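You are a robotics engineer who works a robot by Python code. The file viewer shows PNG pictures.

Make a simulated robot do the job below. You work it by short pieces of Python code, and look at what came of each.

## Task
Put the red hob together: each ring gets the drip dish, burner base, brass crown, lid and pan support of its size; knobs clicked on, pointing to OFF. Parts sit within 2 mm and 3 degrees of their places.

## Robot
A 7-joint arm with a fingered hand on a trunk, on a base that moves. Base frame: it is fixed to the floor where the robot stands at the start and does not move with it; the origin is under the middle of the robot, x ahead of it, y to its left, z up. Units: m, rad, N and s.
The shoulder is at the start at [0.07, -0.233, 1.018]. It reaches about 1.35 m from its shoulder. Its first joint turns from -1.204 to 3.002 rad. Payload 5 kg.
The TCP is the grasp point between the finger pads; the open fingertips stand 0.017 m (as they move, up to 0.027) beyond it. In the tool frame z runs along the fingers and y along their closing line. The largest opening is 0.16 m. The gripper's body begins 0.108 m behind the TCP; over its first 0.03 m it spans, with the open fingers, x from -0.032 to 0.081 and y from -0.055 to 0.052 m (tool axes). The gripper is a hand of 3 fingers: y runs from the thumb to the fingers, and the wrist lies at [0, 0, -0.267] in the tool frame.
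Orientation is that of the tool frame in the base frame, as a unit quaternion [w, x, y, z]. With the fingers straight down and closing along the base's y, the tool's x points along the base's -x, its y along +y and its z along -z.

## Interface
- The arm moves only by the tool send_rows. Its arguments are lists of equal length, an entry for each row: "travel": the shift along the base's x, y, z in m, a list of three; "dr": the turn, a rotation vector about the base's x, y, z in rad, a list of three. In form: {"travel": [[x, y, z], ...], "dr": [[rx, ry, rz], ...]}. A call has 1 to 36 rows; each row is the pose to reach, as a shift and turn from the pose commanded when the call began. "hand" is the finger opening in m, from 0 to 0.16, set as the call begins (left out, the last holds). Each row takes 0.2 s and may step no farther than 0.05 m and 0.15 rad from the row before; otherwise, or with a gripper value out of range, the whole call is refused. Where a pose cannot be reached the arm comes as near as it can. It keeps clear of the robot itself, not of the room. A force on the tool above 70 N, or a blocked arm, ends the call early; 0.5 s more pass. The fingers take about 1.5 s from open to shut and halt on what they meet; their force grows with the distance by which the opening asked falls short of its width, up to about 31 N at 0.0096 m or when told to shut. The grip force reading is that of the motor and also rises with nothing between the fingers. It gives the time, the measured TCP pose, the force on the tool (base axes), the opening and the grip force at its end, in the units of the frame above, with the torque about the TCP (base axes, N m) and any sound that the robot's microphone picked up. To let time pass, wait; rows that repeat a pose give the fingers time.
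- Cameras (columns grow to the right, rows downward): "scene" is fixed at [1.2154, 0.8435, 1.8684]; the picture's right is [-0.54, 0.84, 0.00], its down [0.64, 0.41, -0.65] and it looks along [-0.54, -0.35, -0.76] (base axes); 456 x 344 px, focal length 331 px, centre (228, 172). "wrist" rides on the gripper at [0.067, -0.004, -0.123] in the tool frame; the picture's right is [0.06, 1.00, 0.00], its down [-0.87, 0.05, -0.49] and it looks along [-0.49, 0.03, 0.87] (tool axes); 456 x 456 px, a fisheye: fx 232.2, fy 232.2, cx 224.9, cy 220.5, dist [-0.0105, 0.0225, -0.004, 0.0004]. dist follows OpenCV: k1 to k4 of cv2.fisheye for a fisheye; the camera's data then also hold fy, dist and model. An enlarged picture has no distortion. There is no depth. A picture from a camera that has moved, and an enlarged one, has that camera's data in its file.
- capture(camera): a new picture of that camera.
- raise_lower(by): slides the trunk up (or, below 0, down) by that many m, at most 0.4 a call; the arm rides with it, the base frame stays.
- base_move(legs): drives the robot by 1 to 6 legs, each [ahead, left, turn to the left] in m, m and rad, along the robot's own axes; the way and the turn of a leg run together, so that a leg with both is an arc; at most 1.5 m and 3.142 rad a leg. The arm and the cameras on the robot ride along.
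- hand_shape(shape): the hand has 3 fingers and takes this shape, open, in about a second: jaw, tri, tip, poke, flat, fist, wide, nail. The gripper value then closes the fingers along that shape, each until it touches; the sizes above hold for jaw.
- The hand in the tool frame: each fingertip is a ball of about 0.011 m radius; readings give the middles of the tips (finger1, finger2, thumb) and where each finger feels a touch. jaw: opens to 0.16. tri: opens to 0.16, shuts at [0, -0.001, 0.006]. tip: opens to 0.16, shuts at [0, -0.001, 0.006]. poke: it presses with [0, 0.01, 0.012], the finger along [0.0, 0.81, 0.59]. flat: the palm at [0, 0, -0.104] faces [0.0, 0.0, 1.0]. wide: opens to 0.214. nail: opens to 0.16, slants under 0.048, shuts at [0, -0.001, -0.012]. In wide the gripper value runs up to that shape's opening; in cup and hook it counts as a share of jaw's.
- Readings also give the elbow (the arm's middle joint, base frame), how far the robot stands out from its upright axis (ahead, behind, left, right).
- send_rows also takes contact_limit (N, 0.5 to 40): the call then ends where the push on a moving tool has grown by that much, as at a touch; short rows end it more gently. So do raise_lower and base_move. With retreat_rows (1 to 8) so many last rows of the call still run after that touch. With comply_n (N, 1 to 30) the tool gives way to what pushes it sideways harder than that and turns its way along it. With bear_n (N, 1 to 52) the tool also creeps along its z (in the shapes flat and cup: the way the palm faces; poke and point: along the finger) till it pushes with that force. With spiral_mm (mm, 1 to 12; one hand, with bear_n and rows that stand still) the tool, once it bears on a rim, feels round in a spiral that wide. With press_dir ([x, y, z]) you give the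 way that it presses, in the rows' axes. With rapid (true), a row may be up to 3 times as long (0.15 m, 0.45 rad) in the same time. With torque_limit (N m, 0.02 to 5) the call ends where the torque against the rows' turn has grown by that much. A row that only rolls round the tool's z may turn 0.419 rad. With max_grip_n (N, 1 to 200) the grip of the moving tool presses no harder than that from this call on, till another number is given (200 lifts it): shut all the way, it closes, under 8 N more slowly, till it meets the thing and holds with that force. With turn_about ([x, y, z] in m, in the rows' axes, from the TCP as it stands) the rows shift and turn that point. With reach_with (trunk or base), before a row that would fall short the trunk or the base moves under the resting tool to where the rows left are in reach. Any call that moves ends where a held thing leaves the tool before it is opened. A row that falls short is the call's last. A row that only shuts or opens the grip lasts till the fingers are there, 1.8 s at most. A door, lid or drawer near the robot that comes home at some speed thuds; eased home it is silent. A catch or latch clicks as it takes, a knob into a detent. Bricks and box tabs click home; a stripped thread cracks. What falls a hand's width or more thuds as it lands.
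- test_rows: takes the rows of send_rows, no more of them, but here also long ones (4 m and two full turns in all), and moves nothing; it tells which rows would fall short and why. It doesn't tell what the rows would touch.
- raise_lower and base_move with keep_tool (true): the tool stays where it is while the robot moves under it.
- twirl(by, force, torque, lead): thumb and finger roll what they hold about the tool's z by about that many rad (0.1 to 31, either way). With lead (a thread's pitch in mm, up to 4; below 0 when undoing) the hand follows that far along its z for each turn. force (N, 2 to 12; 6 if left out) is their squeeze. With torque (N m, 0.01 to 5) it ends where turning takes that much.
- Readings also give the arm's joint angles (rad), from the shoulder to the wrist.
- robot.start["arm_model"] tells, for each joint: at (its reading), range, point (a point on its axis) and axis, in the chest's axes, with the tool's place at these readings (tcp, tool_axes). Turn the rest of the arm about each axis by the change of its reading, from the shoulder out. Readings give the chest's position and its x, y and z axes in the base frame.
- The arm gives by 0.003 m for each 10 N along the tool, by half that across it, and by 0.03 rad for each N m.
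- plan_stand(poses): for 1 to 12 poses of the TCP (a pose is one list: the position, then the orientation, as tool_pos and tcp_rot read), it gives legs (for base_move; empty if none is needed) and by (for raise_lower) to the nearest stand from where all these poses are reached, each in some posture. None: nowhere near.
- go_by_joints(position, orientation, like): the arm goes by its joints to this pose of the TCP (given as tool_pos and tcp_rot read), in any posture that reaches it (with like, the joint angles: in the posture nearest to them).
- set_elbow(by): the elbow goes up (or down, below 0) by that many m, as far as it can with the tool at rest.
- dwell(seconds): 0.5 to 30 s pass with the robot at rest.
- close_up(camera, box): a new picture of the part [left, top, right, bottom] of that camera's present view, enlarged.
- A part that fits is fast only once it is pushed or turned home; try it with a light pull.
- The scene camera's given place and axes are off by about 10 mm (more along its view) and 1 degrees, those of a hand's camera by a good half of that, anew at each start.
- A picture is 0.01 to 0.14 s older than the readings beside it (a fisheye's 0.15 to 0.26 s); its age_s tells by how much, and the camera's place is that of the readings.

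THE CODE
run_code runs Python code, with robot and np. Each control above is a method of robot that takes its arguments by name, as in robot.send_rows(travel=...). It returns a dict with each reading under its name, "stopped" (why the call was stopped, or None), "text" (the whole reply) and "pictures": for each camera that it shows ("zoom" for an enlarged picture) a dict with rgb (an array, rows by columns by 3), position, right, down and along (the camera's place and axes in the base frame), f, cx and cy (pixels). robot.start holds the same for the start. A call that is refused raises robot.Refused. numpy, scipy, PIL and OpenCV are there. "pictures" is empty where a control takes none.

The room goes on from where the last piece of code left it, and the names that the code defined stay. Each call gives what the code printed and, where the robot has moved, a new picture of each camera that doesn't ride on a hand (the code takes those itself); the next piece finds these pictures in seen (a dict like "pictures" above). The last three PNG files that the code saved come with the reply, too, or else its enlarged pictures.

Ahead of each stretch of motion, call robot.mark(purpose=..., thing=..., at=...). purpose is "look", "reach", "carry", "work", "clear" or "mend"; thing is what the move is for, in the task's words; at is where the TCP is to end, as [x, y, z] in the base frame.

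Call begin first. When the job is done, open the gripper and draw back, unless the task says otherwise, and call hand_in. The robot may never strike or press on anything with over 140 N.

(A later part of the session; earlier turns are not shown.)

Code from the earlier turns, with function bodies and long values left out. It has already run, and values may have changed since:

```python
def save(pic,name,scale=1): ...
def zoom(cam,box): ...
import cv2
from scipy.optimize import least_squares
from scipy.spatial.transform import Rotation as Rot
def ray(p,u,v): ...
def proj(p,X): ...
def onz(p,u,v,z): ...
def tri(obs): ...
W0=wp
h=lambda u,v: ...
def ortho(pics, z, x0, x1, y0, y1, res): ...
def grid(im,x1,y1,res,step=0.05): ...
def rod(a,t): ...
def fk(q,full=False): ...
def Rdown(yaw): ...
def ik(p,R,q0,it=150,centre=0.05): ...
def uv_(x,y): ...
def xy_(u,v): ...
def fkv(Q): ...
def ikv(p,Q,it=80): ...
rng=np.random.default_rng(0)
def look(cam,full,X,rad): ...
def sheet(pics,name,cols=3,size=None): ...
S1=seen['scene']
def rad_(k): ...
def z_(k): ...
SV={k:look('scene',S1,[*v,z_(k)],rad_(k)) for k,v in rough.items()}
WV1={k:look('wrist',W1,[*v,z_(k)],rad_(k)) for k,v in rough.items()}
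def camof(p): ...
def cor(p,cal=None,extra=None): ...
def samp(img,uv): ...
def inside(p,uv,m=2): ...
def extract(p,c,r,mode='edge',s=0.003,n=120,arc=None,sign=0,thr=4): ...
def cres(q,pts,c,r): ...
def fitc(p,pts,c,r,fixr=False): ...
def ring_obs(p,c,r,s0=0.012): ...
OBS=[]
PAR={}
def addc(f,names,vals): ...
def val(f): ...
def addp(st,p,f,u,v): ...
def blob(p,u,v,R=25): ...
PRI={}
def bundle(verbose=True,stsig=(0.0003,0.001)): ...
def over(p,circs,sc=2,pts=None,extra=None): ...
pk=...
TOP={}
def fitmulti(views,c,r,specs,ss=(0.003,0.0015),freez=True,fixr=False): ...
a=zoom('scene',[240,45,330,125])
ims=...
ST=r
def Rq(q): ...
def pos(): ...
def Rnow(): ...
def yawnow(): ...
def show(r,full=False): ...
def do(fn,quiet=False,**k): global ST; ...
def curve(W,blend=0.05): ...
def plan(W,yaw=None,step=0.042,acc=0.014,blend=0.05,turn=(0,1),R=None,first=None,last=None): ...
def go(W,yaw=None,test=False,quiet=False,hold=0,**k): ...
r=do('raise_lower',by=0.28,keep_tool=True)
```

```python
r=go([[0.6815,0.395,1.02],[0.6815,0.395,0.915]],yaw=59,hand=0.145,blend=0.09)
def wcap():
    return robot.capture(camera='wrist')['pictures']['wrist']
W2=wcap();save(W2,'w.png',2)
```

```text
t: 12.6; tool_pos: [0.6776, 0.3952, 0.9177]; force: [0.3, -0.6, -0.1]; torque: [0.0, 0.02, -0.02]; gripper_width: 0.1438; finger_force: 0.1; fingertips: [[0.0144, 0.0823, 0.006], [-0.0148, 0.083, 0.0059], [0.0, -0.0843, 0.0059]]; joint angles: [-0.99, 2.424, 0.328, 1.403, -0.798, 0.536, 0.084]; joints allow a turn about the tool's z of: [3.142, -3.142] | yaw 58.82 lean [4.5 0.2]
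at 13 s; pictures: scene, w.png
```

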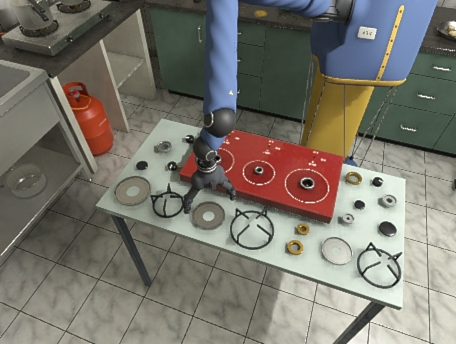

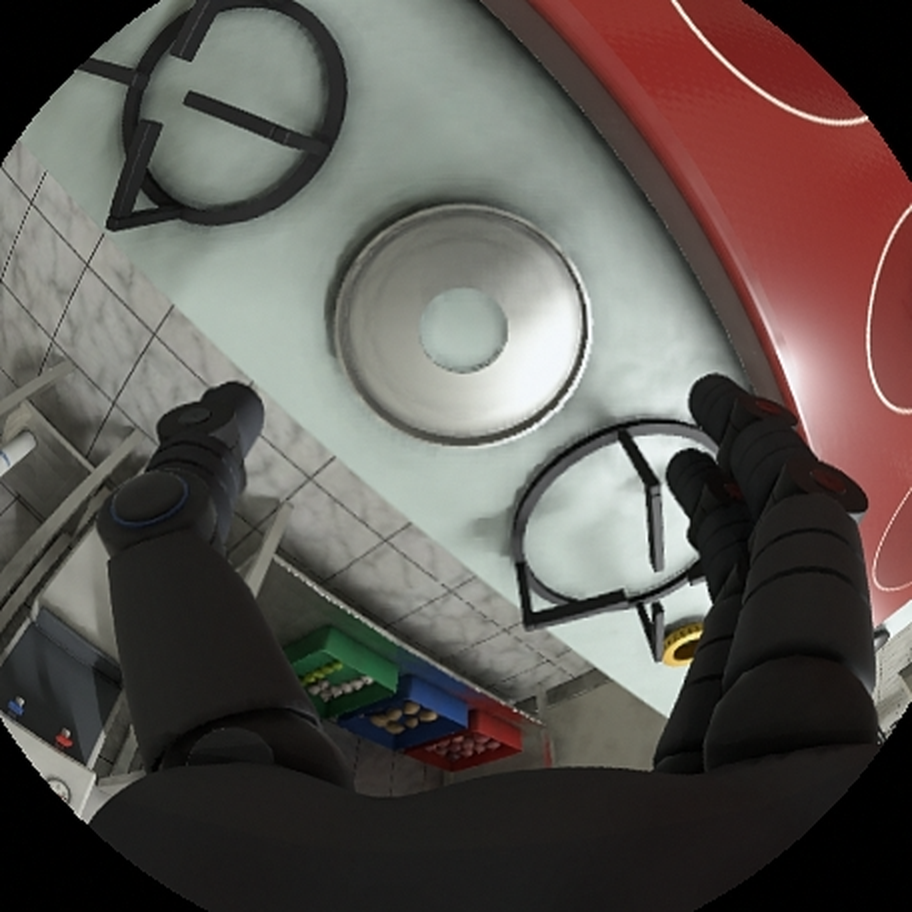

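```python
def campose(r):
    R=Rq(r['tcp_rot']);return np.array(r['tool_pos']),R
def mount(r,p):
    t,R=campose(r);return R.T@(p['position']-t),R.T@np.array([p['right'],p['down'],p['along']]).T
print(mount(robot.start,W0));print(mount(ST,W2))
WV2={k:look('wrist',W2,X,rad) for k,(X,rad) in dict(dishM=(TOP['dishM'],0.075),hole=(TOP['dishM'],0.035),supL=([0.64,0.561,0.85],0.1),supS=([0.728,0.237,0.84],0.08),ringM=([0.52,0.32,0.876],0.05),ringS=([0.48,0.46,0.876],0.06)).items()}
sheet([over(WV2['dishM'],[(TOP['dishM']+[0,0,0.0008],0.022),(TOP['dishM']+[0,0,0.009],0.0615)]),over(WV2['supL'],[([0.64,0.561,0.821],0.08)])],'a.png',2)
sheet([over(WV2['ringM'],[(val('ringM')[:3],val('ringM')[3])],1),over(WV2['ringS'],[(val('ringS')[:3],val('ringS')[3])],1),over(WV2['supS'],[([0.728,0.237,0.821],0.06)],1)],'b.png',3)
```

```text
(array([ 0.06614874, -0.00358958, -0.12412251]), array([[ 0.06288614, -0.86955452, -0.4897168 ],
       [ 0.99808636,  0.05539687,  0.02986548],
       [ 0.0011175 , -0.49067295,  0.87144605]]))
(array([ 0.06644297, -0.00449455, -0.12265085]), array([[ 0.06331131, -0.8704257 , -0.48817807],
       [ 0.99799437,  0.05661061,  0.0286667 ],
       [ 0.002642  , -0.48903635,  0.87232421]]))
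at 13 s; pictures: a.png, b.png
```

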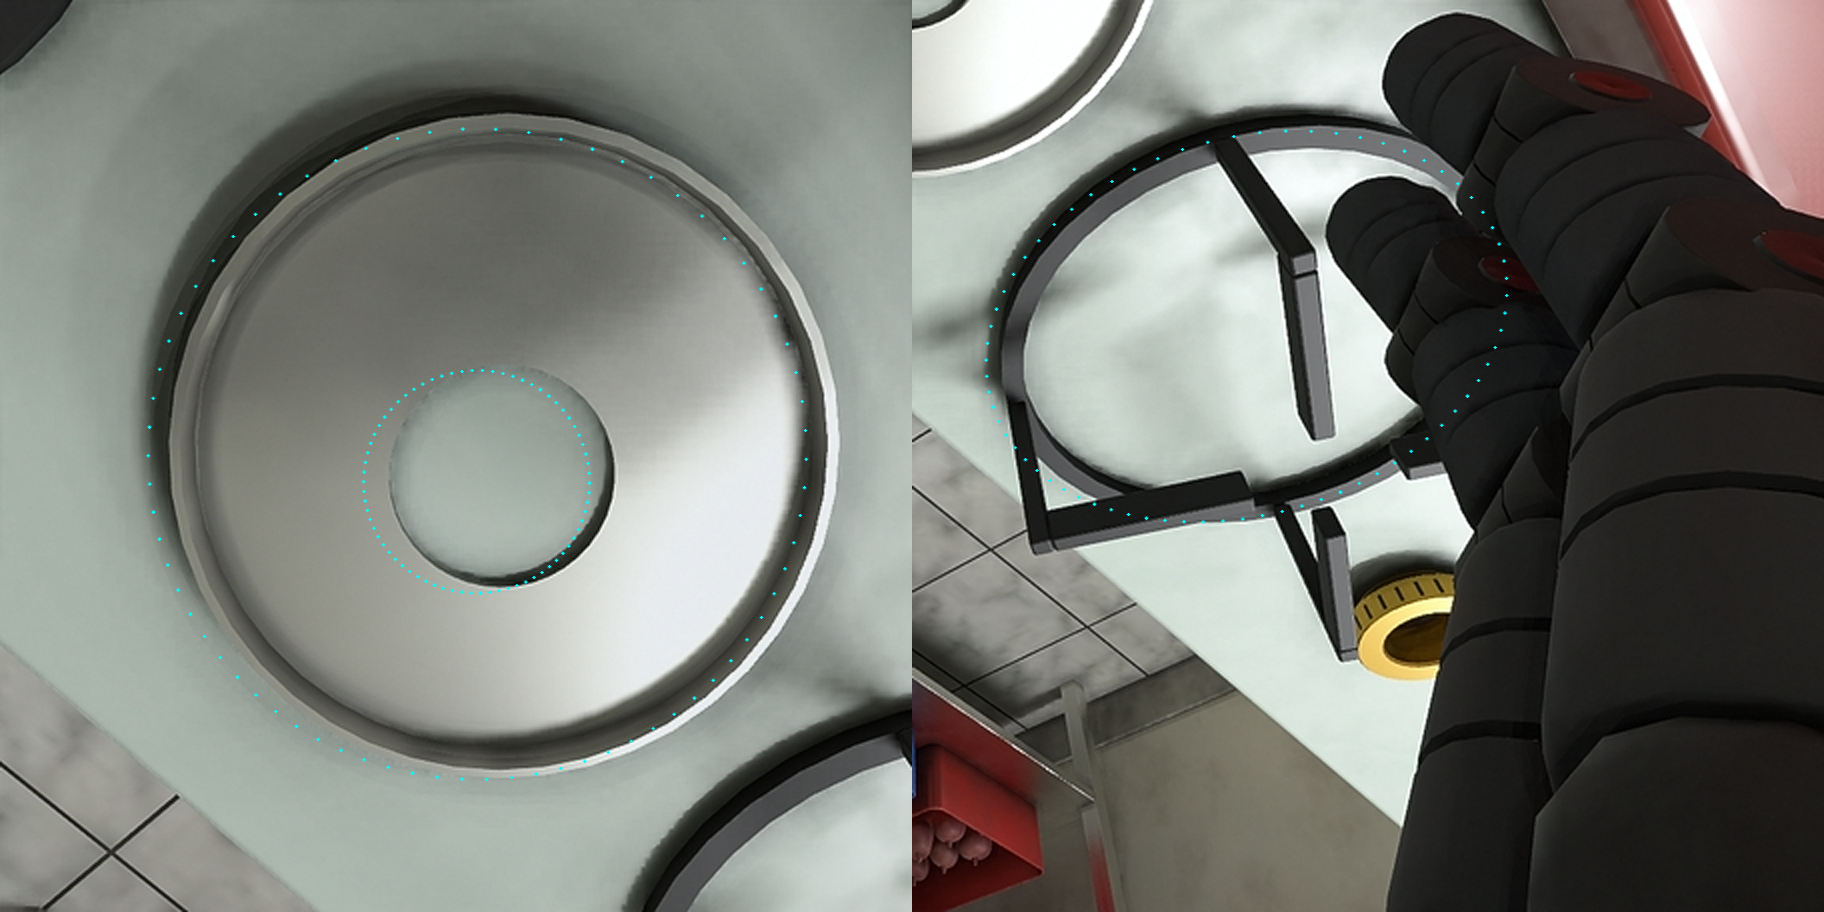

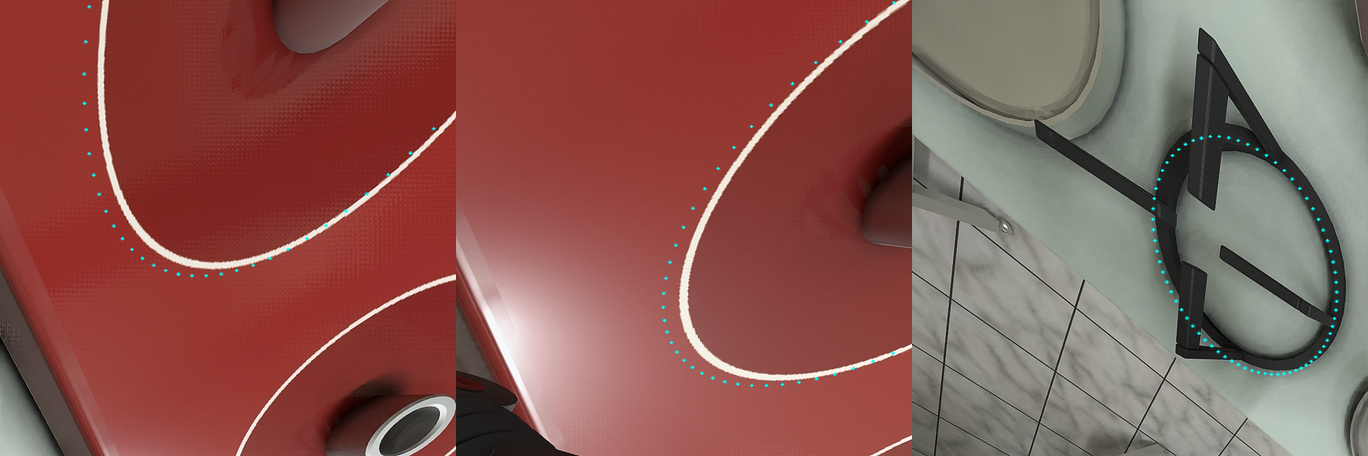

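```python
def chroma(p):
    q=dict(p);a=p['rgb'].astype(float);c=(a[...,1]-a[...,0])/(a[...,1]+a[...,0]+20)*2000
    q['rgb']=np.repeat(c[...,None],3,2);return q
def track(p,c,r,ss,fixr=True,**k):
    for s in ss:
        pts=extract(p,c,r,s=s,**k);c,r,e=fitc(p,pts,c,r,fixr)
    return pts[e<max(1.0,2.5*np.median(e))],np.array(c),r,np.median(e)
for k in('ringM','ringS'):
    v=val(k);pts,c,r_,e=track(WV2[k],v[:3],v[3],(0.012,0.005,0.005),mode='ridge',n=200);print(k,len(pts),c,e);OBS.append(dict(st='W2',p=WV2[k],f=k,pts=pts))
for nm,s,w_,w2,X in(('uL1',(274,109),(123,381),(391,261),[0.6277,0.4848]),('uL2',(616,100),(614,345),None,[0.563,0.573]),('uL3',(291,412),(214,750),(132,547),[0.717,0.549]),('uL4',(652,403),(661,720),(435,655),[0.6526,0.638])):
    addc(nm,[nm+'.x',nm+'.y','sup.z'],[*X,0.8755]);addp('S',SV['supL'],nm,(s[0]+.5)/2,(s[1]+.5)/2);addp('W1',WV1['supL'],nm,(w_[0]+.5)/2,(w_[1]+.5)/2)
    if w2:addp('W2',WV2['supL'],nm,(w2[0]+.5)/2,(w2[1]+.5)/2)
bundle(False,(0.0004,0.0015))
ims=[]
for k,R_,rh in(('dishL',0.0715,0.027),('dishM',0.0615,0.022),('dishS',0.0515,0.017)):
    X,_=tri([(cor(SV[k]),*pk[k][0]),(cor(WV1[k]),*pk[k][1])]);TOP[k]=X
    addc(k+'rim',[k+'.x',k+'.y','dishrim.z',k+'.R'],[X[0],X[1],X[2]+0.009,R_]);addc(k+'hole',[k+'.x',k+'.y','dishfloor.z',k+'.r'],[X[0],X[1],X[2]+0.0008,rh])
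    for st,p in(('S',SV[k]),('W1',WV1[k]))+((('W2',WV2[k]),) if k=='dishM' else ()):
        P=[];C=[]
        for f,sg in((k+'rim',1),(k+'hole',-1)):
            v=val(f);pts,c,r_,e=track(chroma(p),v[:3],v[3],(0.004,0.002,0.0015),fixr=False,sign=sg,thr=3);print(st,f,len(pts),c.round(4),round(r_,4),round(e,2))
            OBS.append(dict(st=st,p=p,f=f,pts=pts,sig=1.5));P+=list(pts)
        ims.append(over(p,[],1,P))
sheet(ims,'a.png',4)
bundle(True,(0.0004,0.0015))
```

```text
ringM 78 [0.47411307 0.28794727 0.87647497] 0.09972141938182963
ringS 92 [0.42999653 0.46306212 0.87647497] 0.11061291204317134
scene [  0.  -11.4  13.8   8.1 -19.7 -17. ] [2.4 4.4 4.9 1.5 1.5 1.2]
wrist [-8.9 -2.8 -0.3 -6.5 -1.  -2. ] [1.2 3.1 5.4 1.5 1.3 1.4]
bad: [('W2', 'uL3', 1.6)]
S dishLrim 118 [0.7518 0.0691 0.8296] 0.0719 0.23
S dishLhole 119 [0.7518 0.0693 0.8214] 0.0266 0.24
W1 dishLrim 116 [0.7518 0.0694 0.8296] 0.0718 0.3
W1 dishLhole 111 [0.7517 0.0695 0.8214] 0.0266 0.22
S dishMrim 113 [0.6786 0.3884 0.8296] 0.0619 0.24
S dishMhole 113 [0.6786 0.3884 0.8214] 0.0217 0.25
W1 dishMrim 91 [0.6784 0.3887 0.8296] 0.0616 0.34
W1 dishMhole 118 [0.6784 0.3883 0.8214] 0.0216 0.2
W2 dishMrim 110 [0.6782 0.3884 0.8296] 0.0618 0.24
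W2 dishMhole 120 [0.6782 0.3884 0.8214] 0.0216 0.17
S dishSrim 119 [0.549  0.8393 0.8296] 0.052 0.19
S dishShole 120 [0.5488 0.8393 0.8214] 0.0165 0.18
W1 dishSrim 120 [0.5483 0.8389 0.8296] 0.0518 0.22
W1 dishShole 118 [0.5485 0.8391 0.8214] 0.0166 0.19
scene [ -1.  -11.7  13.5   8.1 -19.4 -17.1] [2.  4.3 4.8 1.  1.3 1.2]
wrist [-9.5 -3.4 -1.  -7.4 -1.4 -1.3] [1.1 3.1 5.4 1.3 1.2 1.3]
bad: []
{'dishL.R': (0.0718, 0.1), 'dishL.r': (0.0266, 0.1), 'dishL.x': (0.7519, 1.4), 'dishL.y': (0.0685, 1.5), 'dishM.R': (0.0619, 0.1), 'dishM.r': (0.0217, 0.1), 'dishM.x': (0.6787, 1.1), 'dishM.y': (0.3877, 1.3), 'dishS.R': (0.052, 0.1), 'dishS.r': (0.0166, 0.1), 'dishS.x': (0.5488, 1.1), 'dishS.y': (0.8388, 1.1), 'dishfloor.z': (0.8214, 6.1), 'dishrim.z': (0.8296, 6.1), 'hob.z': (0.879, 6.1), 'knob.z': (0.8409, 6.1), 'knob1p.x': (0.4006, 1.3), 'knob1p.y': (0.0752, 1.3), 'knob2p.x': (0.5713, 1.3), 'knob2p.y': (0.1195, 1.4), 'knob3p.x': (0.1735, 1.1), 'knob3p.y': (0.8627, 1.2), 'ringL.r': (0.0811, 0.1), 'ringL.x': (0.3875, 1.0), 'ringL.y': (0.64, 1.0), 'ringM.r': (0.0712, 0.1), 'ringM.x': (0.4766, 1.2), 'ringM.y': (0.281, 1.2), 'ringS.r': (0.0612, 0.1), 'ringS.x': (0.4332, 1.1), 'ringS.y': (0.4558, 1.1), 'stemLt.x': (0.2644, 1.1), 'stemLt.y': (0.6093, 1.1), 'stemMt.x': (0.3533, 1.2), 'stemMt.y': (0.2506, 1.2), 'stemSt.x': (0.3101, 1.1), 'stemSt.y': (0.4252, 1.1), 'sup.z': (0.8781, 6.1), 'uL1.x': (0.6252, 1.1), 'uL1.y': (0.4767, 1.2), 'uL2.x': (0.5612, 1.1), 'uL2.y': (0.565, 1.1), 'uL3.x': (0.7138, 1.1), 'uL3.y': (0.5406, 1.2), 'uL4.x': (0.6504, 1.1), 'uL4.y': (0.6292, 1.2)}
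{'W0': [-0.0, -0.0, -0.0, 0.1, -0.1, -0.8], 'W1': [0.1, -0.1, 0.1, -0.2, 0.3, -0.5], 'W2': [-0.1, 0.1, -0.1, -0.1, -0.2, 1.2]}
at 13 s; pictures: a.png
```

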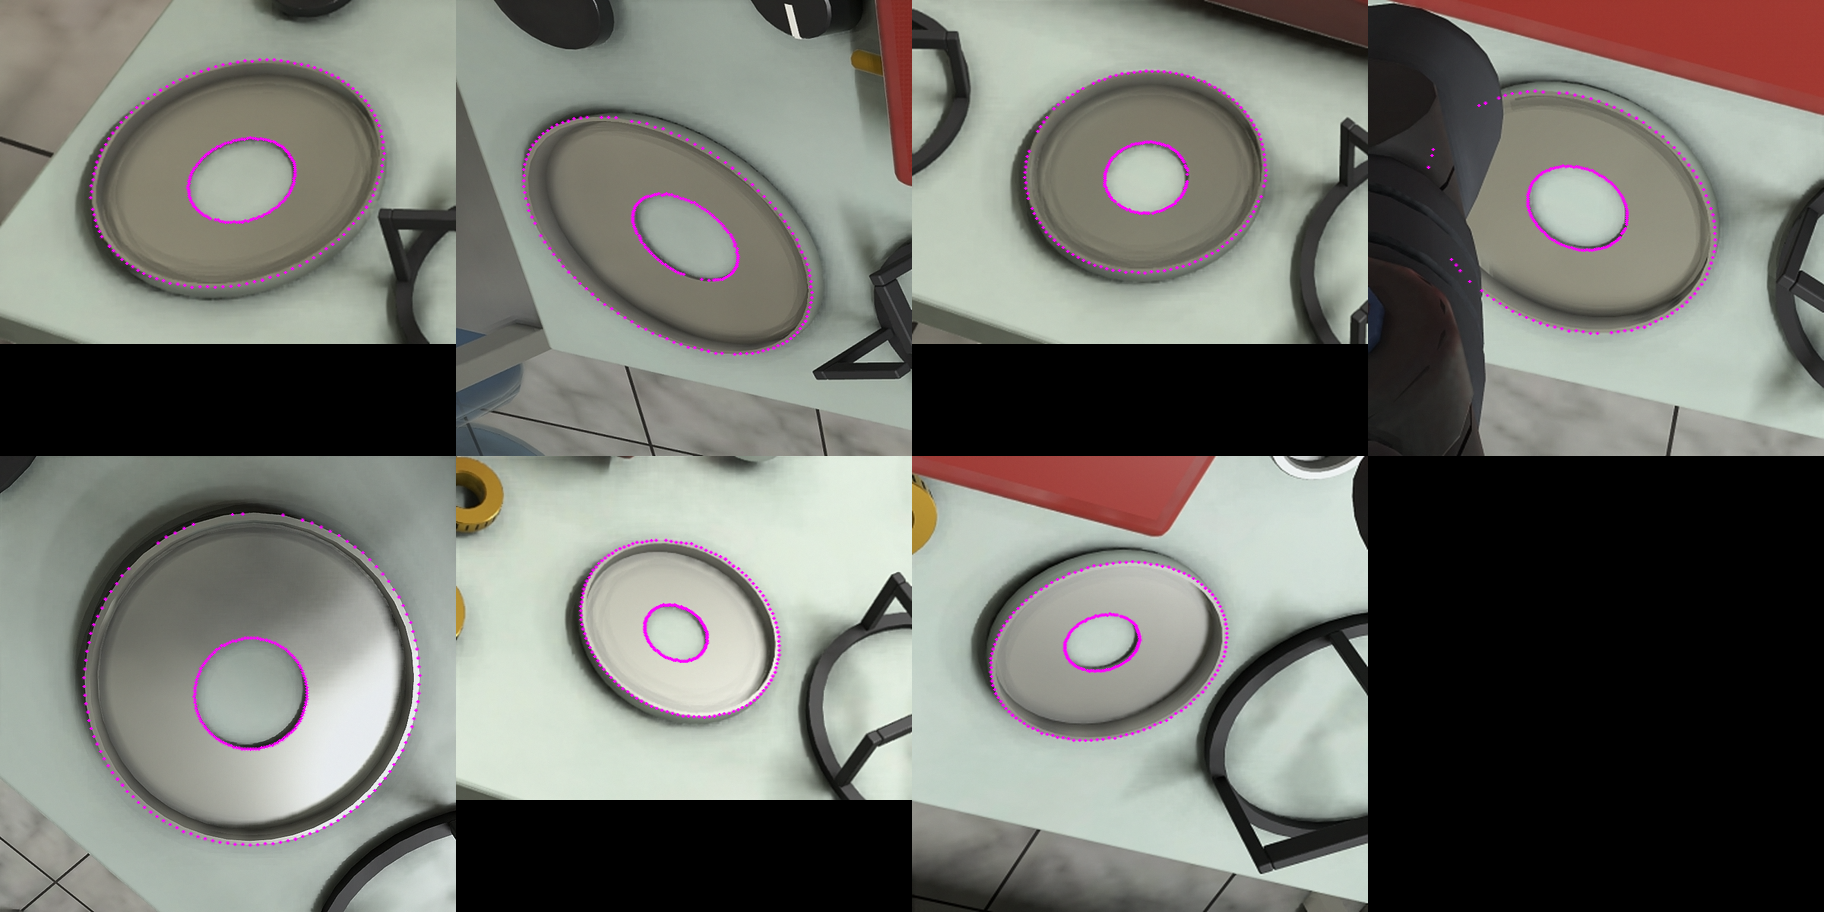

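```python
c=[PAR['dishM.x'],PAR['dishM.y']]
r=go([[*c,0.885],[*c,0.852]],yaw=59,step=0.025,acc=0.01,turn=(0,0.6))
p=pos()
r=do('send_rows',travel=[[(c[0]-p[0])*min(1,(i+1)/2),(c[1]-p[1])*min(1,(i+1)/2),-0.003*(i+1)] for i in range(10)],dr=[[0,0,0]]*10,contact_limit=3)
print(r['stopped'])
```

```text
t: 14.0; tool_pos: [0.6817, 0.3879, 0.8519]; force: [-0.6, -0.3, -1.2]; torque: [-0.01, -0.02, -0.01]; gripper_width: 0.1438; finger_force: 0.1; fingertips: [[0.0144, 0.0823, 0.006], [-0.0148, 0.083, 0.0059], [0.0, -0.0843, 0.0059]]; joint angles: [-1.093, 2.419, 0.339, 1.36, -0.733, 0.51, 0.086]; joints allow a turn about the tool's z of: [2.967, -3.142] | yaw 59.18 lean [-2.7  0.8]
t: 15.2; tool_pos: [0.6782, 0.3876, 0.8468]; force: [-0.2, 0.0, -0.1]; torque: [-0.01, -0.01, -0.01]; gripper_width: 0.1439; finger_force: 0.0; fingertips: [[0.0144, 0.0823, 0.006], [-0.0148, 0.083, 0.0059], [-0.0006, -0.0852, 0.0045]]; touch: [-, -, [0.0007, -0.0912, 0.0163]]; joint angles: [-1.096, 2.416, 0.34, 1.368, -0.728, 0.497, 0.091]; joints allow a turn about the tool's z of: [2.967, -3.316]; stopped in row 3: the force on the tool changed by as much as was asked; the commanded pose now lies on the row's line, as far along as the tool got | yaw 59.08 lean [0. 0.]
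stopped in row 3: the force on the tool changed by as much as was asked; the commanded pose now lies on the row's line, as far along as the tool got
at 15 s; pictures: scene
```

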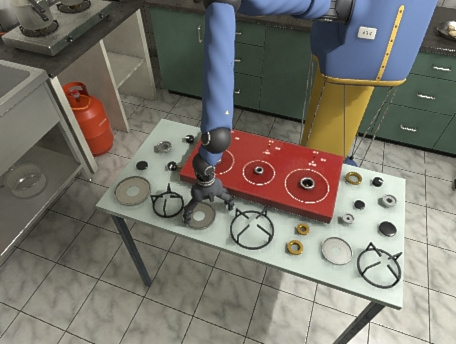

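```python
W3=wcap();save(W3,'w.png',2)
a=zoom('scene',[170,180,246,237]);save(a,'a.png',2)
print(mount(ST,W3)[0])
p=look('wrist',W3,[*c,0.83],0.09);save(over(p,[(val('dishMrim')[:3],0.062),(val('dishMhole')[:3],0.0217)]),'b.png')
```

```text
[ 0.06788234 -0.00441001 -0.123     ]
at 15 s; pictures: w.png, a.png, b.png
```

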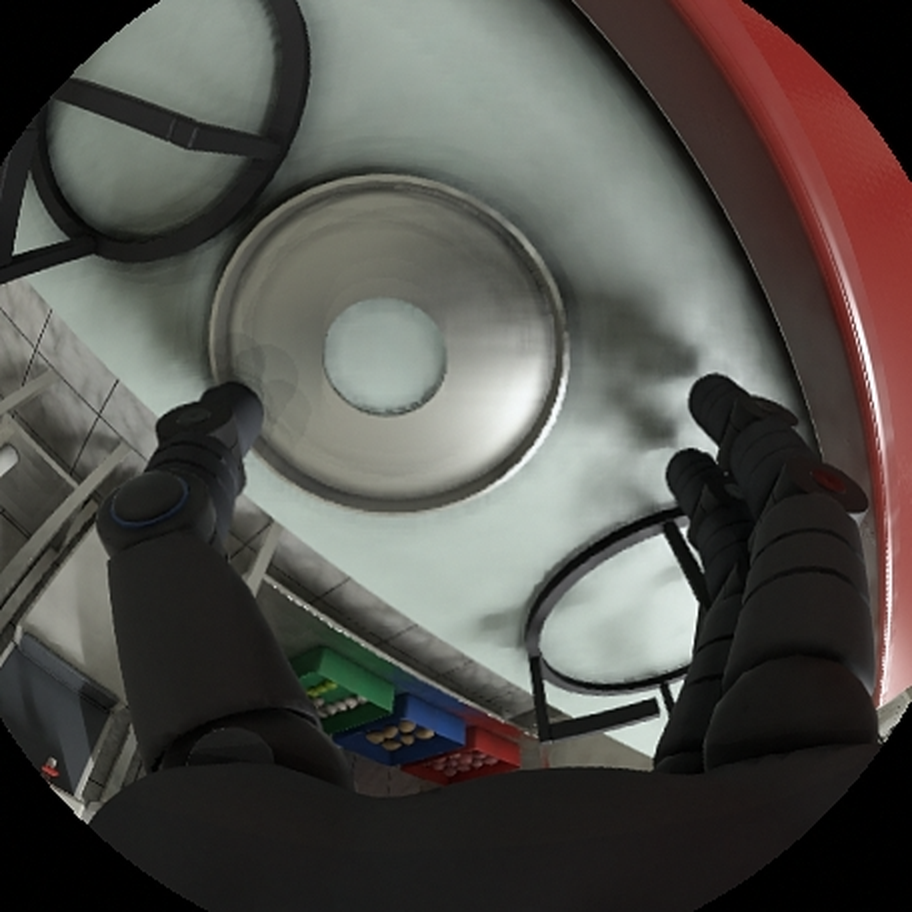

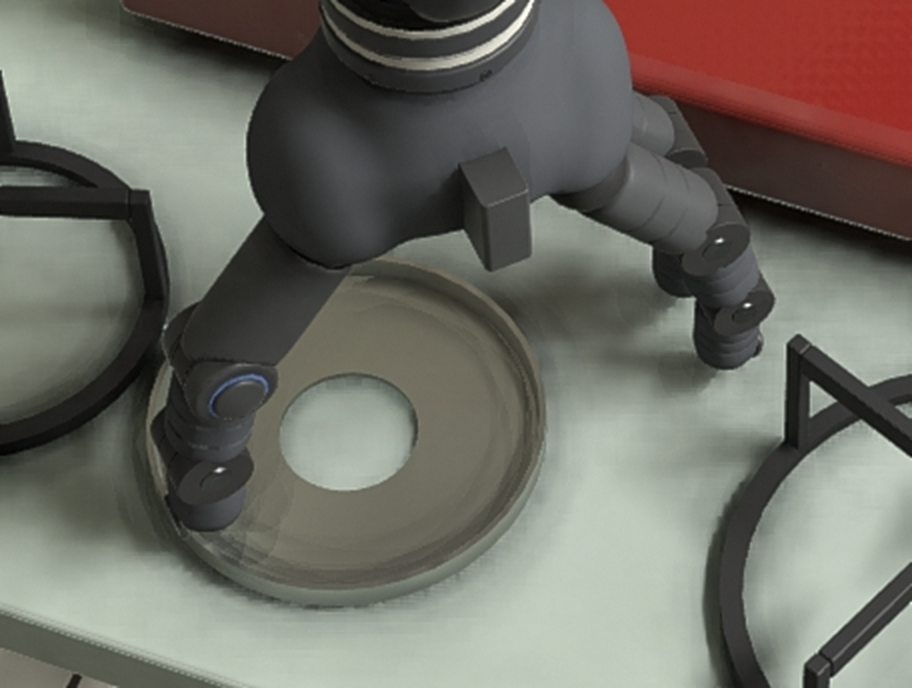

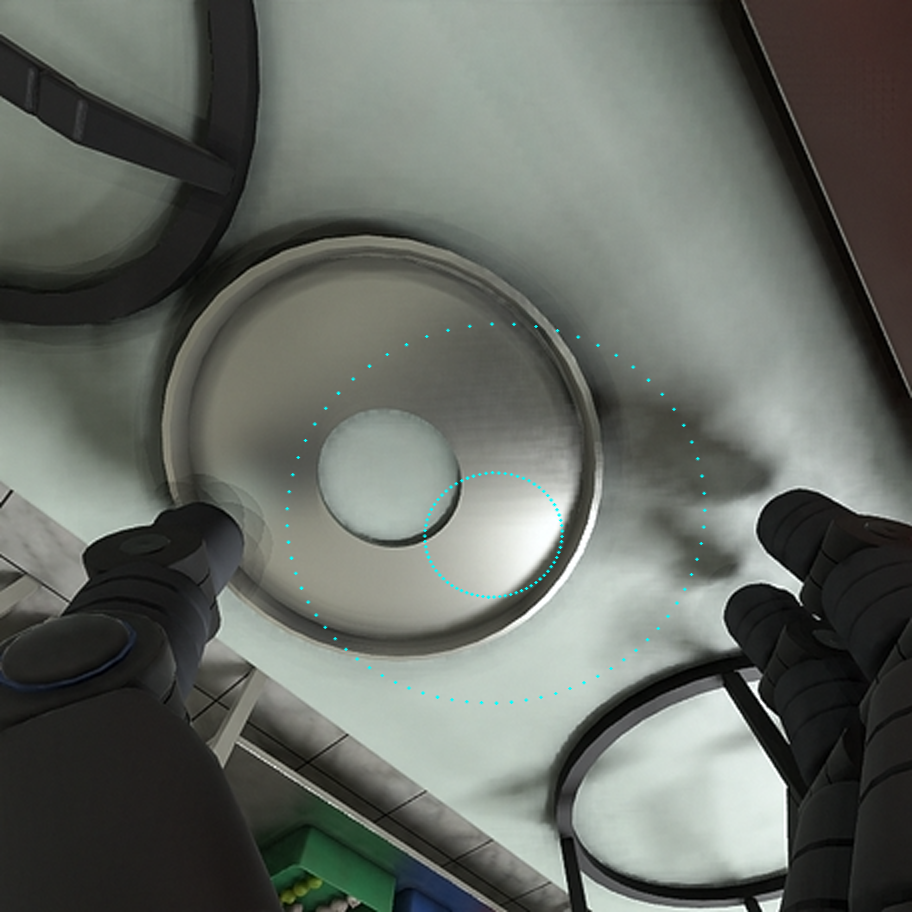

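```python
a=zoom('scene',[170,180,246,237])
X=onz(cor(a),174,215.5,PAR['dishfloor.z']);print(X)
for pp in (a,p):
    for f,sg,z,R_ in(('hole',-1,PAR['dishfloor.z'],0.0217),('rim',1,PAR['dishrim.z'],0.0619)):
        pts,cc,r_,e=track(chroma(pp),[X[0],X[1],z],R_,(0.004,0.002,0.0015),fixr=False,sign=sg,thr=3);print(f,len(pts),cc.round(4),round(r_,4),round(e,2))
S2=robot.capture(camera='scene')['pictures']['scene']
d=np.abs(S2['rgb'].astype(int)-S1['rgb'].astype(int)).clip(0,85)*3
save(d.astype(np.uint8)[100:320,80:430],'a.png',3)
```

```text
[0.69808803 0.35746134 0.82141184]
hole 116 [0.6984 0.3578 0.8214] 0.0218 0.24
rim 91 [0.698  0.357  0.8296] 0.062 0.43
hole 120 [0.6982 0.3565 0.8214] 0.0215 0.16
rim 101 [0.6981 0.3566 0.8296] 0.0613 0.29
at 15 s; pictures: a.png
```

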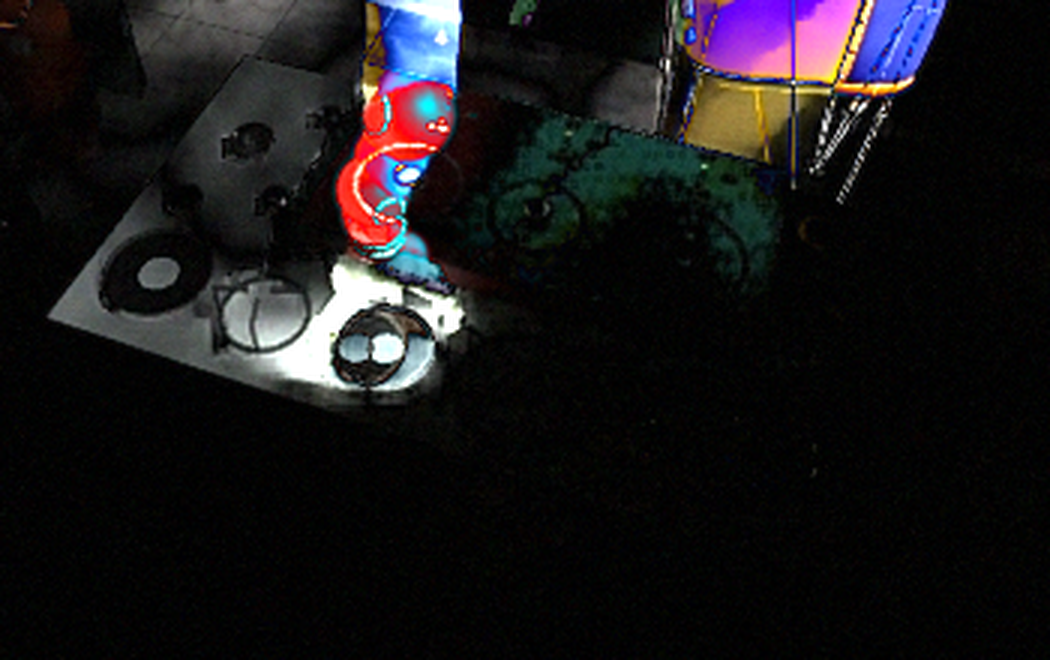

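```python
OBS=[o for o in OBS]  # earlier views of the dish stay valid for its old place
c=[0.6982,0.3567]
robot.mark(purpose='mend',thing='medium drip dish',at=[*c,0.839])
p=pos()
r=go([[p[0],p[1],0.864],[*c,0.864],[*c,0.851]],step=0.015,acc=0.006,blend=0.012)
def down(dz,xy=None,limit=3,st=0.003,**k):
    p=pos();n=max(2,int(np.ceil(dz/st)));d=np.zeros(2) if xy is None else np.array(xy)-p[:2]
    return do('send_rows',travel=[[float(d[0]*min(1,(i+1)/2)),float(d[1]*min(1,(i+1)/2)),-dz*(i+1)/n] for i in range(n)],dr=[[0,0,0]]*n,contact_limit=limit,**k)
W4=wcap();p4=look('wrist',W4,[*c,0.83],0.08)
pts,cc,r_,e=track(chroma(p4),[*c,PAR['dishfloor.z']],0.0217,(0.004,0.002,0.0015),fixr=False,sign=-1,thr=3);print(len(pts),cc,r_,e)
if len(pts)>80 and np.linalg.norm(cc[:2]-c)<0.003:
    r=down(0.018,c)
save(wcap(),'w.png',2)
```

```text
t: 16.8; tool_pos: [0.697, 0.3567, 0.8505]; force: [0.6, 0.9, 0.2]; torque: [-0.02, 0.0, 0.02]; gripper_width: 0.1439; finger_force: 0.0; fingertips: [[0.0144, 0.0823, 0.006], [-0.0148, 0.083, 0.0059], [-0.0006, -0.0852, 0.0045]]; joint angles: [-1.101, 2.407, 0.312, 1.309, -0.717, 0.545, 0.044]; joints allow a turn about the tool's z of: [2.967, -3.142] | yaw 59.08 lean [-3.7  2.5]
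120 [0.69976319 0.35455563 0.82141184] 0.021248035060857234 0.1351038832309303
t: 18.7; tool_pos: [0.6994, 0.3578, 0.8368]; force: [-0.1, -0.9, 1.3]; torque: [0.0, -0.01, -0.01]; gripper_width: 0.1438; finger_force: 0.0; fingertips: [[0.0144, 0.0823, 0.006], [-0.0148, 0.083, 0.0059], [-0.0006, -0.0852, 0.0045]]; touch: [-, -, [-0.0004, -0.0853, 0.0162]]; joint angles: [-1.127, 2.41, 0.318, 1.295, -0.703, 0.538, 0.047]; joints allow a turn about the tool's z of: [2.967, -3.316]; stopped in row 6: the force on the tool changed by as much as was asked; the commanded pose now lies on the row's line, as far along as the tool got | yaw 59.08 lean [-1.   1.7]
at 19 s; pictures: scene, w.png
```

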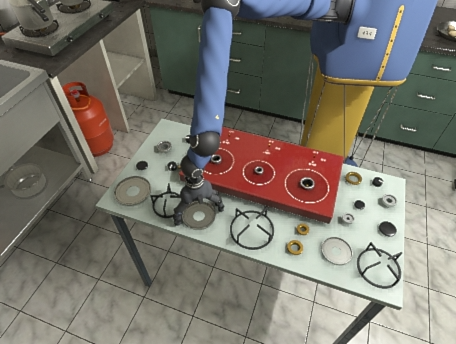

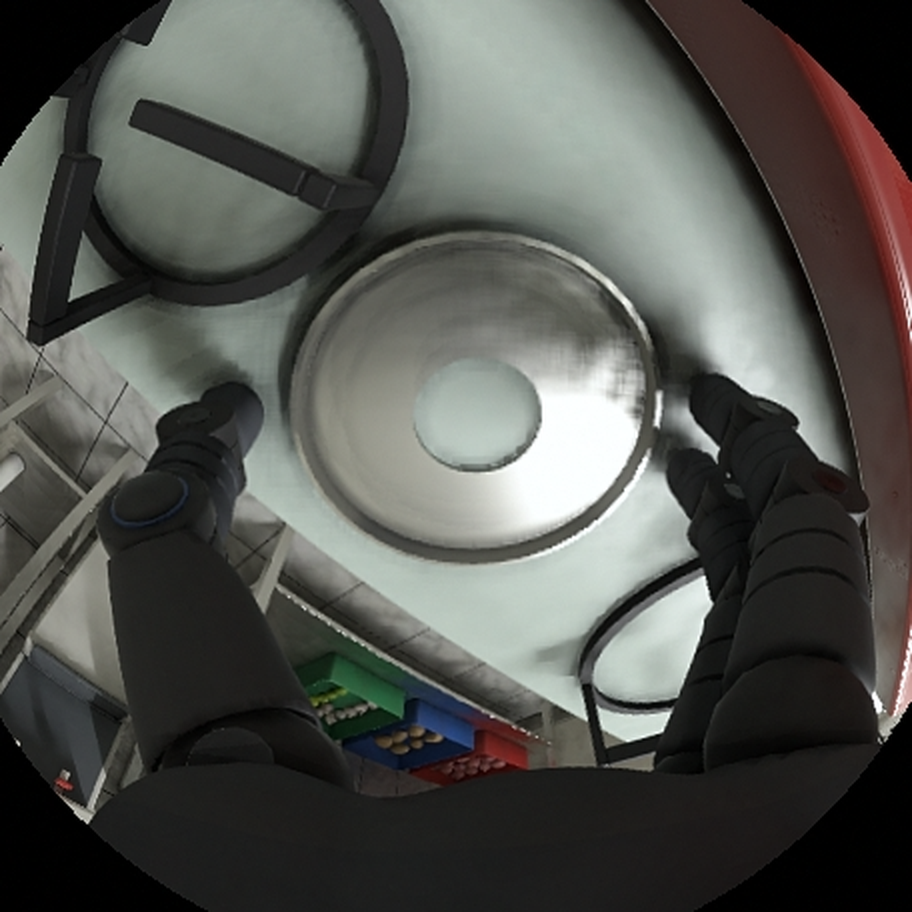

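```python
PRI['dishrim.z']=(0.8300,0.0005)
W5=wcap();p5=look('wrist',W5,[*c,0.83],0.08)
pts,cc,r_,e=track(chroma(p5),[*c,0.8218],0.0217,(0.004,0.002,0.0015),fixr=False,sign=-1,thr=3);print(len(pts),cc,r_,e,mount(ST,W5)[0])
robot.mark(purpose='reach',thing='medium drip dish',at=[*c,0.8375])
r=do('send_rows',travel=[[0,0,0.0007]]*3,dr=[[0,0,0]]*3,hand=0.105,max_grip_n=15)
```

```text
118 [0.7003371 0.3566786 0.8218   ] 0.021371090205695192 0.17343623461415558 [ 0.0669052  -0.00543271 -0.12227567]
t: 19.8; tool_pos: [0.6994, 0.3575, 0.8368]; force: [-0.9, 0.1, 2.4]; mean force: [-0.75, 0.15, 2.93]; torque: [0.05, 0.11, -0.02]; gripper_width: 0.1151; finger_force: 15.5; fingertips: [[0.0151, 0.0655, 0.0061], [-0.0147, 0.0666, 0.0055], [0.0001, -0.0729, 0.0052]]; touch: [[0.0132, 0.0618, 0.0109], [-0.015, 0.0606, 0.0089], [-0.0016, -0.0623, 0.0058]]; joint angles: [-1.127, 2.41, 0.318, 1.292, -0.703, 0.546, 0.045]; joints allow a turn about the tool's z of: [2.967, -3.316] | yaw 59.08 lean [-6.4  3.2]
at 20 s; pictures: scene, 116_zoom.png
```

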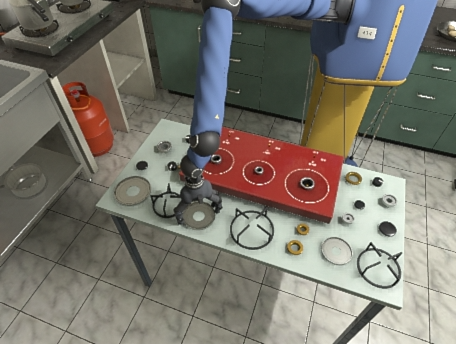

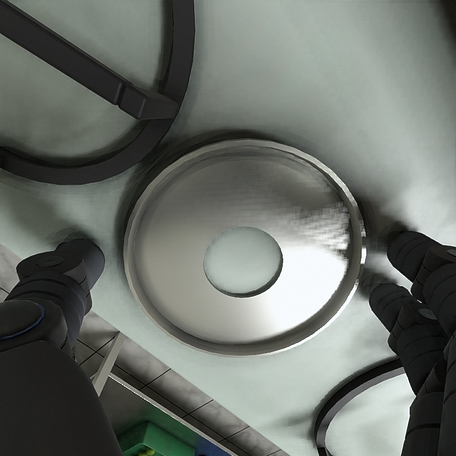

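```python
bundle(False,(0.0005,0.0015))
for k,(s,w_) in pk.items():
    X,e=tri([(cor(SV[k]),*s),(cor(WV1[k]),*w_)]);TOP[k]=X
for k,z,s in(('lidS',0.831,(230,157)),('lidL',0.831,(237,151))):TOP[k]=onz(cor(SV[k]),*s,z)
TOP['supL']=np.r_[np.mean([val('uL%d'%i)[:2] for i in(1,2,3,4)],0),0.88];TOP['supS']=np.array([0.725,0.229,0.88]);TOP['supM']=np.array([0.527,0.978,0.88])
for k,v in TOP.items():print(k,v.round(4))
def tour(T):
    p0=pos();y0=yawnow()
    tr=[(np.array(t[:3])-p0).tolist() for t in T];dr=[[0,0,float(np.radians(t[3])-y0)] for t in T]
    print(robot.test_rows(travel=tr,dr=dr)['text'])
def seq(k,ring,y1,y2):
    a=TOP[k];b=TOP[ring]
    return [[a[0],a[1],0.96,y1],[a[0],a[1],0.837,y1],[a[0],a[1],0.96,y1],[b[0],b[1],0.96,y2],[b[0],b[1],0.897,y2],[b[0],b[1],0.96,y2]]
up=[[*pos()[:2],0.96,59]]
tour(up+seq('dishL','ringL',59,59)+seq('dishS','ringS',59,59))
tour(up+seq('supM','ringM',59,59)+seq('lidL','stemL',59,14))
tour(up+seq('knob3','stemS',100,14)+seq('knob1','stemM',-50,14))
```

```text
scene [ -0.8 -11.9  13.3   8.1 -19.4 -17.1] [2.2 1.6 2.1 1.  1.3 1.3]
wrist [-9.4 -3.1 -1.3 -7.4 -1.3 -1.3] [1.2 1.2 1.  1.3 1.3 1.4]
bad: []
dishL [0.7516 0.0676 0.821 ]
dishM [0.6783 0.3867 0.8205]
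dishS [0.5485 0.8385 0.8218]
crownM [0.6193 0.7157 0.833 ]
crownS [0.5393 0.7066 0.8333]
crownL [0.2065 0.773  0.8336]
baseL [0.5022 0.0185 0.8413]
baseM [0.2458 0.925  0.8434]
baseS [0.4109 0.8242 0.844 ]
lidM [0.6349 0.0076 0.8298]
knob1 [0.3982 0.0772 0.8407]
knob2 [0.568  0.1183 0.84  ]
knob3 [0.1728 0.8598 0.8402]
ringM [0.4753 0.2811 0.8955]
ringS [0.4322 0.4554 0.8961]
ringL [0.3864 0.6386 0.8963]
stemM [0.3282 0.2443 0.892 ]
stemS [0.285  0.4188 0.8921]
stemL [0.2392 0.603  0.8919]
lidS [0.3207 0.8378 0.831 ]
lidL [0.3661 0.9584 0.831 ]
supL [0.6376 0.553  0.88  ]
supS [0.725 0.229 0.88 ]
supM [0.527 0.978 0.88 ]
would fall short: row 3, 8, 9, 10, 11 (row 3: joint 1 at its end (1 is at the shoulder); short by 0.025 m and 0.0 rad; another posture of the arm reaches the last pose; with reach_with the robot looks for a place from which the rows are in reach)
fingertips at the last pose, as now bent (base frame): [[0.367, 0.476, 0.953], [0.382, 0.502, 0.954], [0.494, 0.417, 0.954]]
would fall short: row 2, 3, 4, 5, 8, 9, 10, 11 (row 2: joint 1, 2 at its end (1 is at the shoulder); short by 0.336 m and 0.017 rad; another posture of the arm reaches the last pose; with reach_with the robot looks for a place from which the rows are in reach)
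fingertips at the last pose, as now bent (base frame): [[0.208, 0.662, 0.953], [0.237, 0.671, 0.954], [0.256, 0.531, 0.954]]
would fall short: row 2, 3, 4, 5 (row 2: joint 1, 2 at its end (1 is at the shoulder); short by 0.182 m and 0.175 rad; another posture of the arm reaches the last pose; with reach_with the robot looks for a place from which the rows are in reach)
fingertips at the last pose, as now bent (base frame): [[0.297, 0.304, 0.953], [0.326, 0.312, 0.954], [0.345, 0.173, 0.954]]
at 20 s; pictures: scene
```

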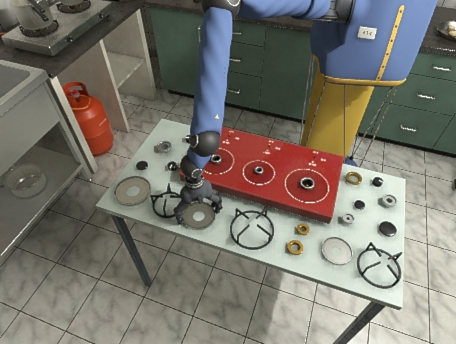

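```python
def tochest(p,R):
    C=np.array(ST['chest axes']).T;return C.T@(np.array(p)-ST['chest position']),C.T@R
def sols(p,yaw,n=40):
    pc,Rc=tochest(p,Rdown(np.radians(yaw)))
    Q0=rng.uniform([-1,0,-2.4,0.8,-1,-1.5,0],[2.9,2.5,2.4,2,1,1.5,0],(n,7))
    Q,e,m,el=ikv(np.tile(pc,(n,1)),Q0,120);out=[]
    for q,ee,mm,l in zip(Q,e,m,el):
        if ee>0.01:continue
        _,R=fk(q);a=Rot.from_matrix(Rc@R.T).as_rotvec()[2];q=q.copy();q[6]=(q[6]-a+np.pi)%(2*np.pi)-np.pi
        out.append((mm,q,l))
    out.sort(key=lambda t:-t[0]);u=[]
    for o in out:
        if all(np.abs(o[1]-v[1])[:6].max()>0.6 for v in u):u.append(o)
    return u
for k in('dishL','ringM','ringL','dishS','supM','knob3','stemS','knob1'):
    print(k)
    for mm,q,l in sols([*TOP[k][:2],0.84 if k[:4] not in('ring','stem') else 0.9],40)[:4]:print('  ',round(mm,2),q.round(2),l.round(2))
```

```text
dishL
   0.32 [1.66 0.62 2.23 0.67 1.15 0.59 1.53] [ 0.51 -0.58  0.02]
   0.2 [ 1.61  0.98 -2.16  0.59 -1.26  0.47 -0.54] [ 0.41 -0.68 -0.  ]
   0.13 [ 0.75  0.61  0.54  0.94  0.03 -1.87 -2.62] [ 0.4  -0.57 -0.3 ]
   0.12 [ 0.8   0.6   0.72  0.88 -0.6  -1.89 -2.1 ] [ 0.41 -0.57 -0.29]
ringM
   0.47 [-0.63  2.09  0.13  1.91 -0.91  0.22  0.4 ] [ 0.26 -0.71  0.21]
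   0.38 [ 1.95 -0.02  2.11  1.91  0.96  0.21  1.08] [ 0.59 -0.25  0.2 ]
   0.09 [ 1.99  1.35 -2.16  1.87 -1.38  0.04  0.27] [ 0.21 -0.77  0.05]
ringL
   0.29 [ 1.9   0.76 -2.13  1.98 -1.18  0.1   0.95] [ 0.48 -0.59  0.12]
   0.07 [-1.07  2.49  0.73  2.   -0.95  0.17  1.01] [ 0.48 -0.55  0.2 ]
dishS
   0.31 [ 1.71  0.35 -2.1   1.25 -1.15  0.28  0.7 ] [ 0.6  -0.39  0.06]
   0.0 [ 1.89 -0.4   2.53  1.31  0.83  0.47  1.97] [ 0.58 -0.03  0.14]
supM
   0.3 [ 1.67  0.09 -2.12  0.96 -1.17  0.39  0.7 ] [ 0.63 -0.25  0.04]
   0.04 [ 0.8  -0.17 -0.16  1.15  0.01 -1.97 -1.57] [ 0.49 -0.13 -0.35]
knob3
   0.38 [ 1.78  0.25 -2.06  2.01 -1.09  0.01  1.48] [ 0.61 -0.34  0.1 ]
stemS
   0.16 [-0.72  2.17  0.31  2.35 -0.91 -0.    0.87] [ 0.31 -0.68  0.23]
   0.15 [ 2.14 -0.25  2.37  2.35  0.75  0.01  1.05] [ 0.55 -0.11  0.28]
   0.14 [ 1.99  1.23 -2.18  2.34 -1.32 -0.04  0.84] [ 0.27 -0.75  0.07]
knob1
   0.58 [-0.16  1.98 -0.57  1.91 -0.76  0.17  0.1 ] [ 0.13 -0.75  0.2 ]
   0.51 [1.88 0.31 2.04 1.9  0.95 0.11 0.75] [ 0.57 -0.43  0.15]
   0.3 [ 0.57  1.75 -0.96  1.88 -1.17  0.03 -0.03] [ 0.05 -0.79  0.07]
   0.21 [2.31 0.58 2.35 1.93 0.27 0.26 0.5 ] [ 0.42 -0.56  0.29]
at 20 s; pictures: none, as the robot has not moved
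```

```python
def marginB(P,dzc=0,shift=(0,0)):
    C=np.array(ST['chest axes']).T
    pc=(np.array(P)-np.array(ST['chest position'])-[0,0,dzc])@C-[shift[0],shift[1],0]
    n=8;Q0=rng.uniform([1.5,0.2,-2.4,1,-1.3,-0.2,0],[2.1,1.3,-1.9,2,-1,0.4,0],(len(P)*n,7))
    Q,e,m,el=ikv(np.repeat(pc,n,0),Q0,100)
    m=np.where((e<0.01)&(Q[:,2]<-0.5)&(Q[:,4]<0),m,-1).reshape(len(P),n);i=m.argmax(1)
    return m.max(1),Q.reshape(len(P),n,7)[np.arange(len(P)),i]
kk=list(TOP)
lo=np.array([[*TOP[k][:2],0.837 if k[:4] not in('ring','stem') else 0.897] for k in kk]);hi=lo.copy();hi[:,2]=0.98
ml,Ql=marginB(lo);mh,_=marginB(hi)
m2,_=marginB(lo,-0.12);m3,_=marginB(hi,-0.12);m4,_=marginB(lo,0.12)
for i,k in enumerate(kk):print(k,ml[i].round(2),mh[i].round(2),'| lower trunk',m2[i].round(2),m3[i].round(2),'| higher',m4[i].round(2),Ql[i,:6].round(2))
```

```text
dishL 0.21 0.08 | lower trunk 0.1 -1.0 | higher 0.36 [ 1.61  0.98 -2.16  0.59 -1.26  0.47]
dishM 0.25 0.17 | lower trunk 0.18 0.11 | higher 0.33 [ 1.72  0.93 -2.09  1.25 -1.22  0.21]
dishS 0.32 0.29 | lower trunk 0.29 0.27 | higher 0.34 [ 1.7   0.35 -2.1   1.24 -1.15  0.27]
crownM 0.3 0.26 | lower trunk 0.26 0.22 | higher 0.33 [ 1.7   0.51 -2.1   1.22 -1.17  0.27]
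crownS 0.31 0.27 | lower trunk 0.28 0.24 | higher 0.35 [ 1.73  0.59 -2.09  1.48 -1.16  0.18]
crownL 0.36 0.33 | lower trunk 0.34 0.34 | higher 0.36 [ 1.78  0.43 -2.08  2.11 -1.11 -0.04]
baseL 0.11 -1.0 | lower trunk -1.0 -1.0 | higher 0.37 [ 1.45  1.59 -1.67  1.52 -1.35  0.02]
baseM 0.37 0.38 | lower trunk 0.38 0.38 | higher 0.37 [ 1.76  0.21 -2.06  1.76 -1.09  0.1 ]
baseS 0.34 0.33 | lower trunk 0.33 0.31 | higher 0.36 [ 1.75  0.43 -2.08  1.64 -1.13  0.14]
lidM 0.17 0.0 | lower trunk 0.02 -1.0 | higher 0.34 [ 1.71  1.32 -2.04  1.08 -1.29  0.19]
knob1 0.19 0.45 | lower trunk 0.4 0.37 | higher 0.41 [ 1.1   1.71 -1.39  1.86 -1.28 -0.02]
knob2 0.15 -1.0 | lower trunk 0.0 -1.0 | higher 0.34 [ 1.74  1.4  -2.    1.46 -1.31  0.06]
knob3 0.38 0.39 | lower trunk 0.39 0.39 | higher 0.37 [ 1.78  0.26 -2.06  2.   -1.09  0.01]
ringM 0.09 0.01 | lower trunk 0.0 -1.0 | higher 0.25 [ 1.98  1.35 -2.15  1.86 -1.37  0.04]
ringS 0.2 0.16 | lower trunk 0.14 0.11 | higher 0.28 [ 1.95  1.09 -2.17  1.99 -1.26  0.06]
ringL 0.29 0.27 | lower trunk 0.26 0.24 | higher 0.32 [ 1.89  0.76 -2.13  1.98 -1.18  0.09]
stemM 0.0 -1.0 | lower trunk -1.0 -1.0 | higher 0.23 [ 1.44  1.6  -1.55  2.2  -1.47 -0.05]
stemS 0.15 0.09 | lower trunk 0.07 0.03 | higher 0.25 [ 1.98  1.23 -2.18  2.34 -1.32 -0.05]
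stemL 0.19 0.16 | lower trunk 0.15 0.16 | higher 0.3 [ 1.91  0.79 -2.13  2.32 -1.18 -0.03]
lidS 0.35 0.35 | lower trunk 0.35 0.34 | higher 0.36 [ 1.76  0.39 -2.07  1.8  -1.11  0.08]
lidL 0.35 0.35 | lower trunk 0.35 0.34 | higher 0.35 [ 1.73  0.19 -2.07  1.47 -1.12  0.21]
supL 0.28 0.22 | lower trunk 0.23 0.17 | higher 0.34 [ 1.72  0.76 -2.09  1.33 -1.19  0.21]
supS 0.23 0.12 | lower trunk 0.14 0.04 | higher 0.32 [ 1.69  1.   -2.1   1.   -1.24  0.29]
supM 0.3 0.28 | lower trunk 0.29 0.27 | higher 0.31 [ 1.67  0.09 -2.12  0.96 -1.17  0.38]
at 20 s; pictures: none, as the robot has not moved
```

```python
def ringxy(k):return np.array([PAR['ring'+k+'.x'],PAR['ring'+k+'.y']])
t=ringxy('M');p=pos()
robot.mark(purpose='carry',thing='medium drip dish',at=[*t,0.897])
r=go([[p[0],p[1],0.955],[*t,0.955],[*t,0.924]],yaw=59,blend=[0.035,0.03],first=0.006,last=0.006,step=0.036,acc=0.012)
```

```text
t: 23.1; tool_pos: [0.474, 0.2792, 0.9252]; force: [-0.3, 0.8, -0.8]; torque: [0.01, -0.02, -0.02]; gripper_width: 0.11; finger_force: 14.5; fingertips: [[0.015, 0.0638, 0.0059], [-0.0156, 0.0646, 0.0059], [0.0001, -0.0729, 0.0052]]; touch: [[0.0131, 0.0557, 0.0057], [-0.0144, 0.0573, 0.0063], [-0.0005, -0.0644, 0.007]]; joint angles: [-0.553, 2.14, 0.066, 1.939, -0.89, 0.248, 0.091]; joints allow a turn about the tool's z of: [2.967, -3.316] | yaw 59.08 lean [ 2.7 -0.8]
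at 23 s; pictures: scene
```

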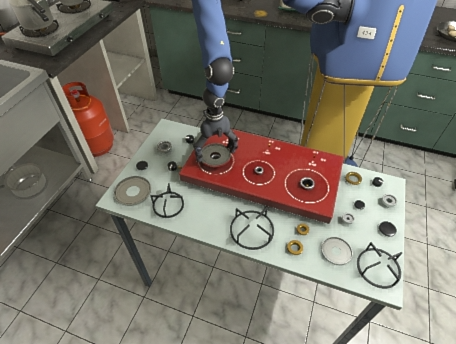

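```python
W6=wcap();save(W6,'w.png',2)
p6=look('wrist',W6,[*t,0.895],0.085)
zb=pos()[2]-0.8368+0.820
pts,cc,r_,e=track(chroma(p6),[*t,zb+0.01],0.0619,(0.004,0.002,0.0015),fixr=False,sign=-1,thr=3);print(len(pts),cc,r_,e)
v=val('ringM');pts2,c2,r2,e=track(p6,v[:3],v[3],(0.005,0.004),mode='ridge',n=200);print(len(pts2),c2,e,v)
save(over(p6,[([*cc[:2],zb+0.002],0.0217),([*c2[:2],0.8965],0.021)],2,np.r_[pts,pts2]),'a.png')
print(mount(ST,W6)[0])
```

```text
90 [0.47791493 0.27677512 0.9184    ] 0.06074549434023504 0.22572242293446643
71 [0.47773136 0.27989307 0.87937369] 0.19281624502475073 [0.47662365 0.28120141 0.87937369 0.07121435]
[ 0.06621281 -0.0054306  -0.12233561]
at 23 s; pictures: w.png, a.png
```

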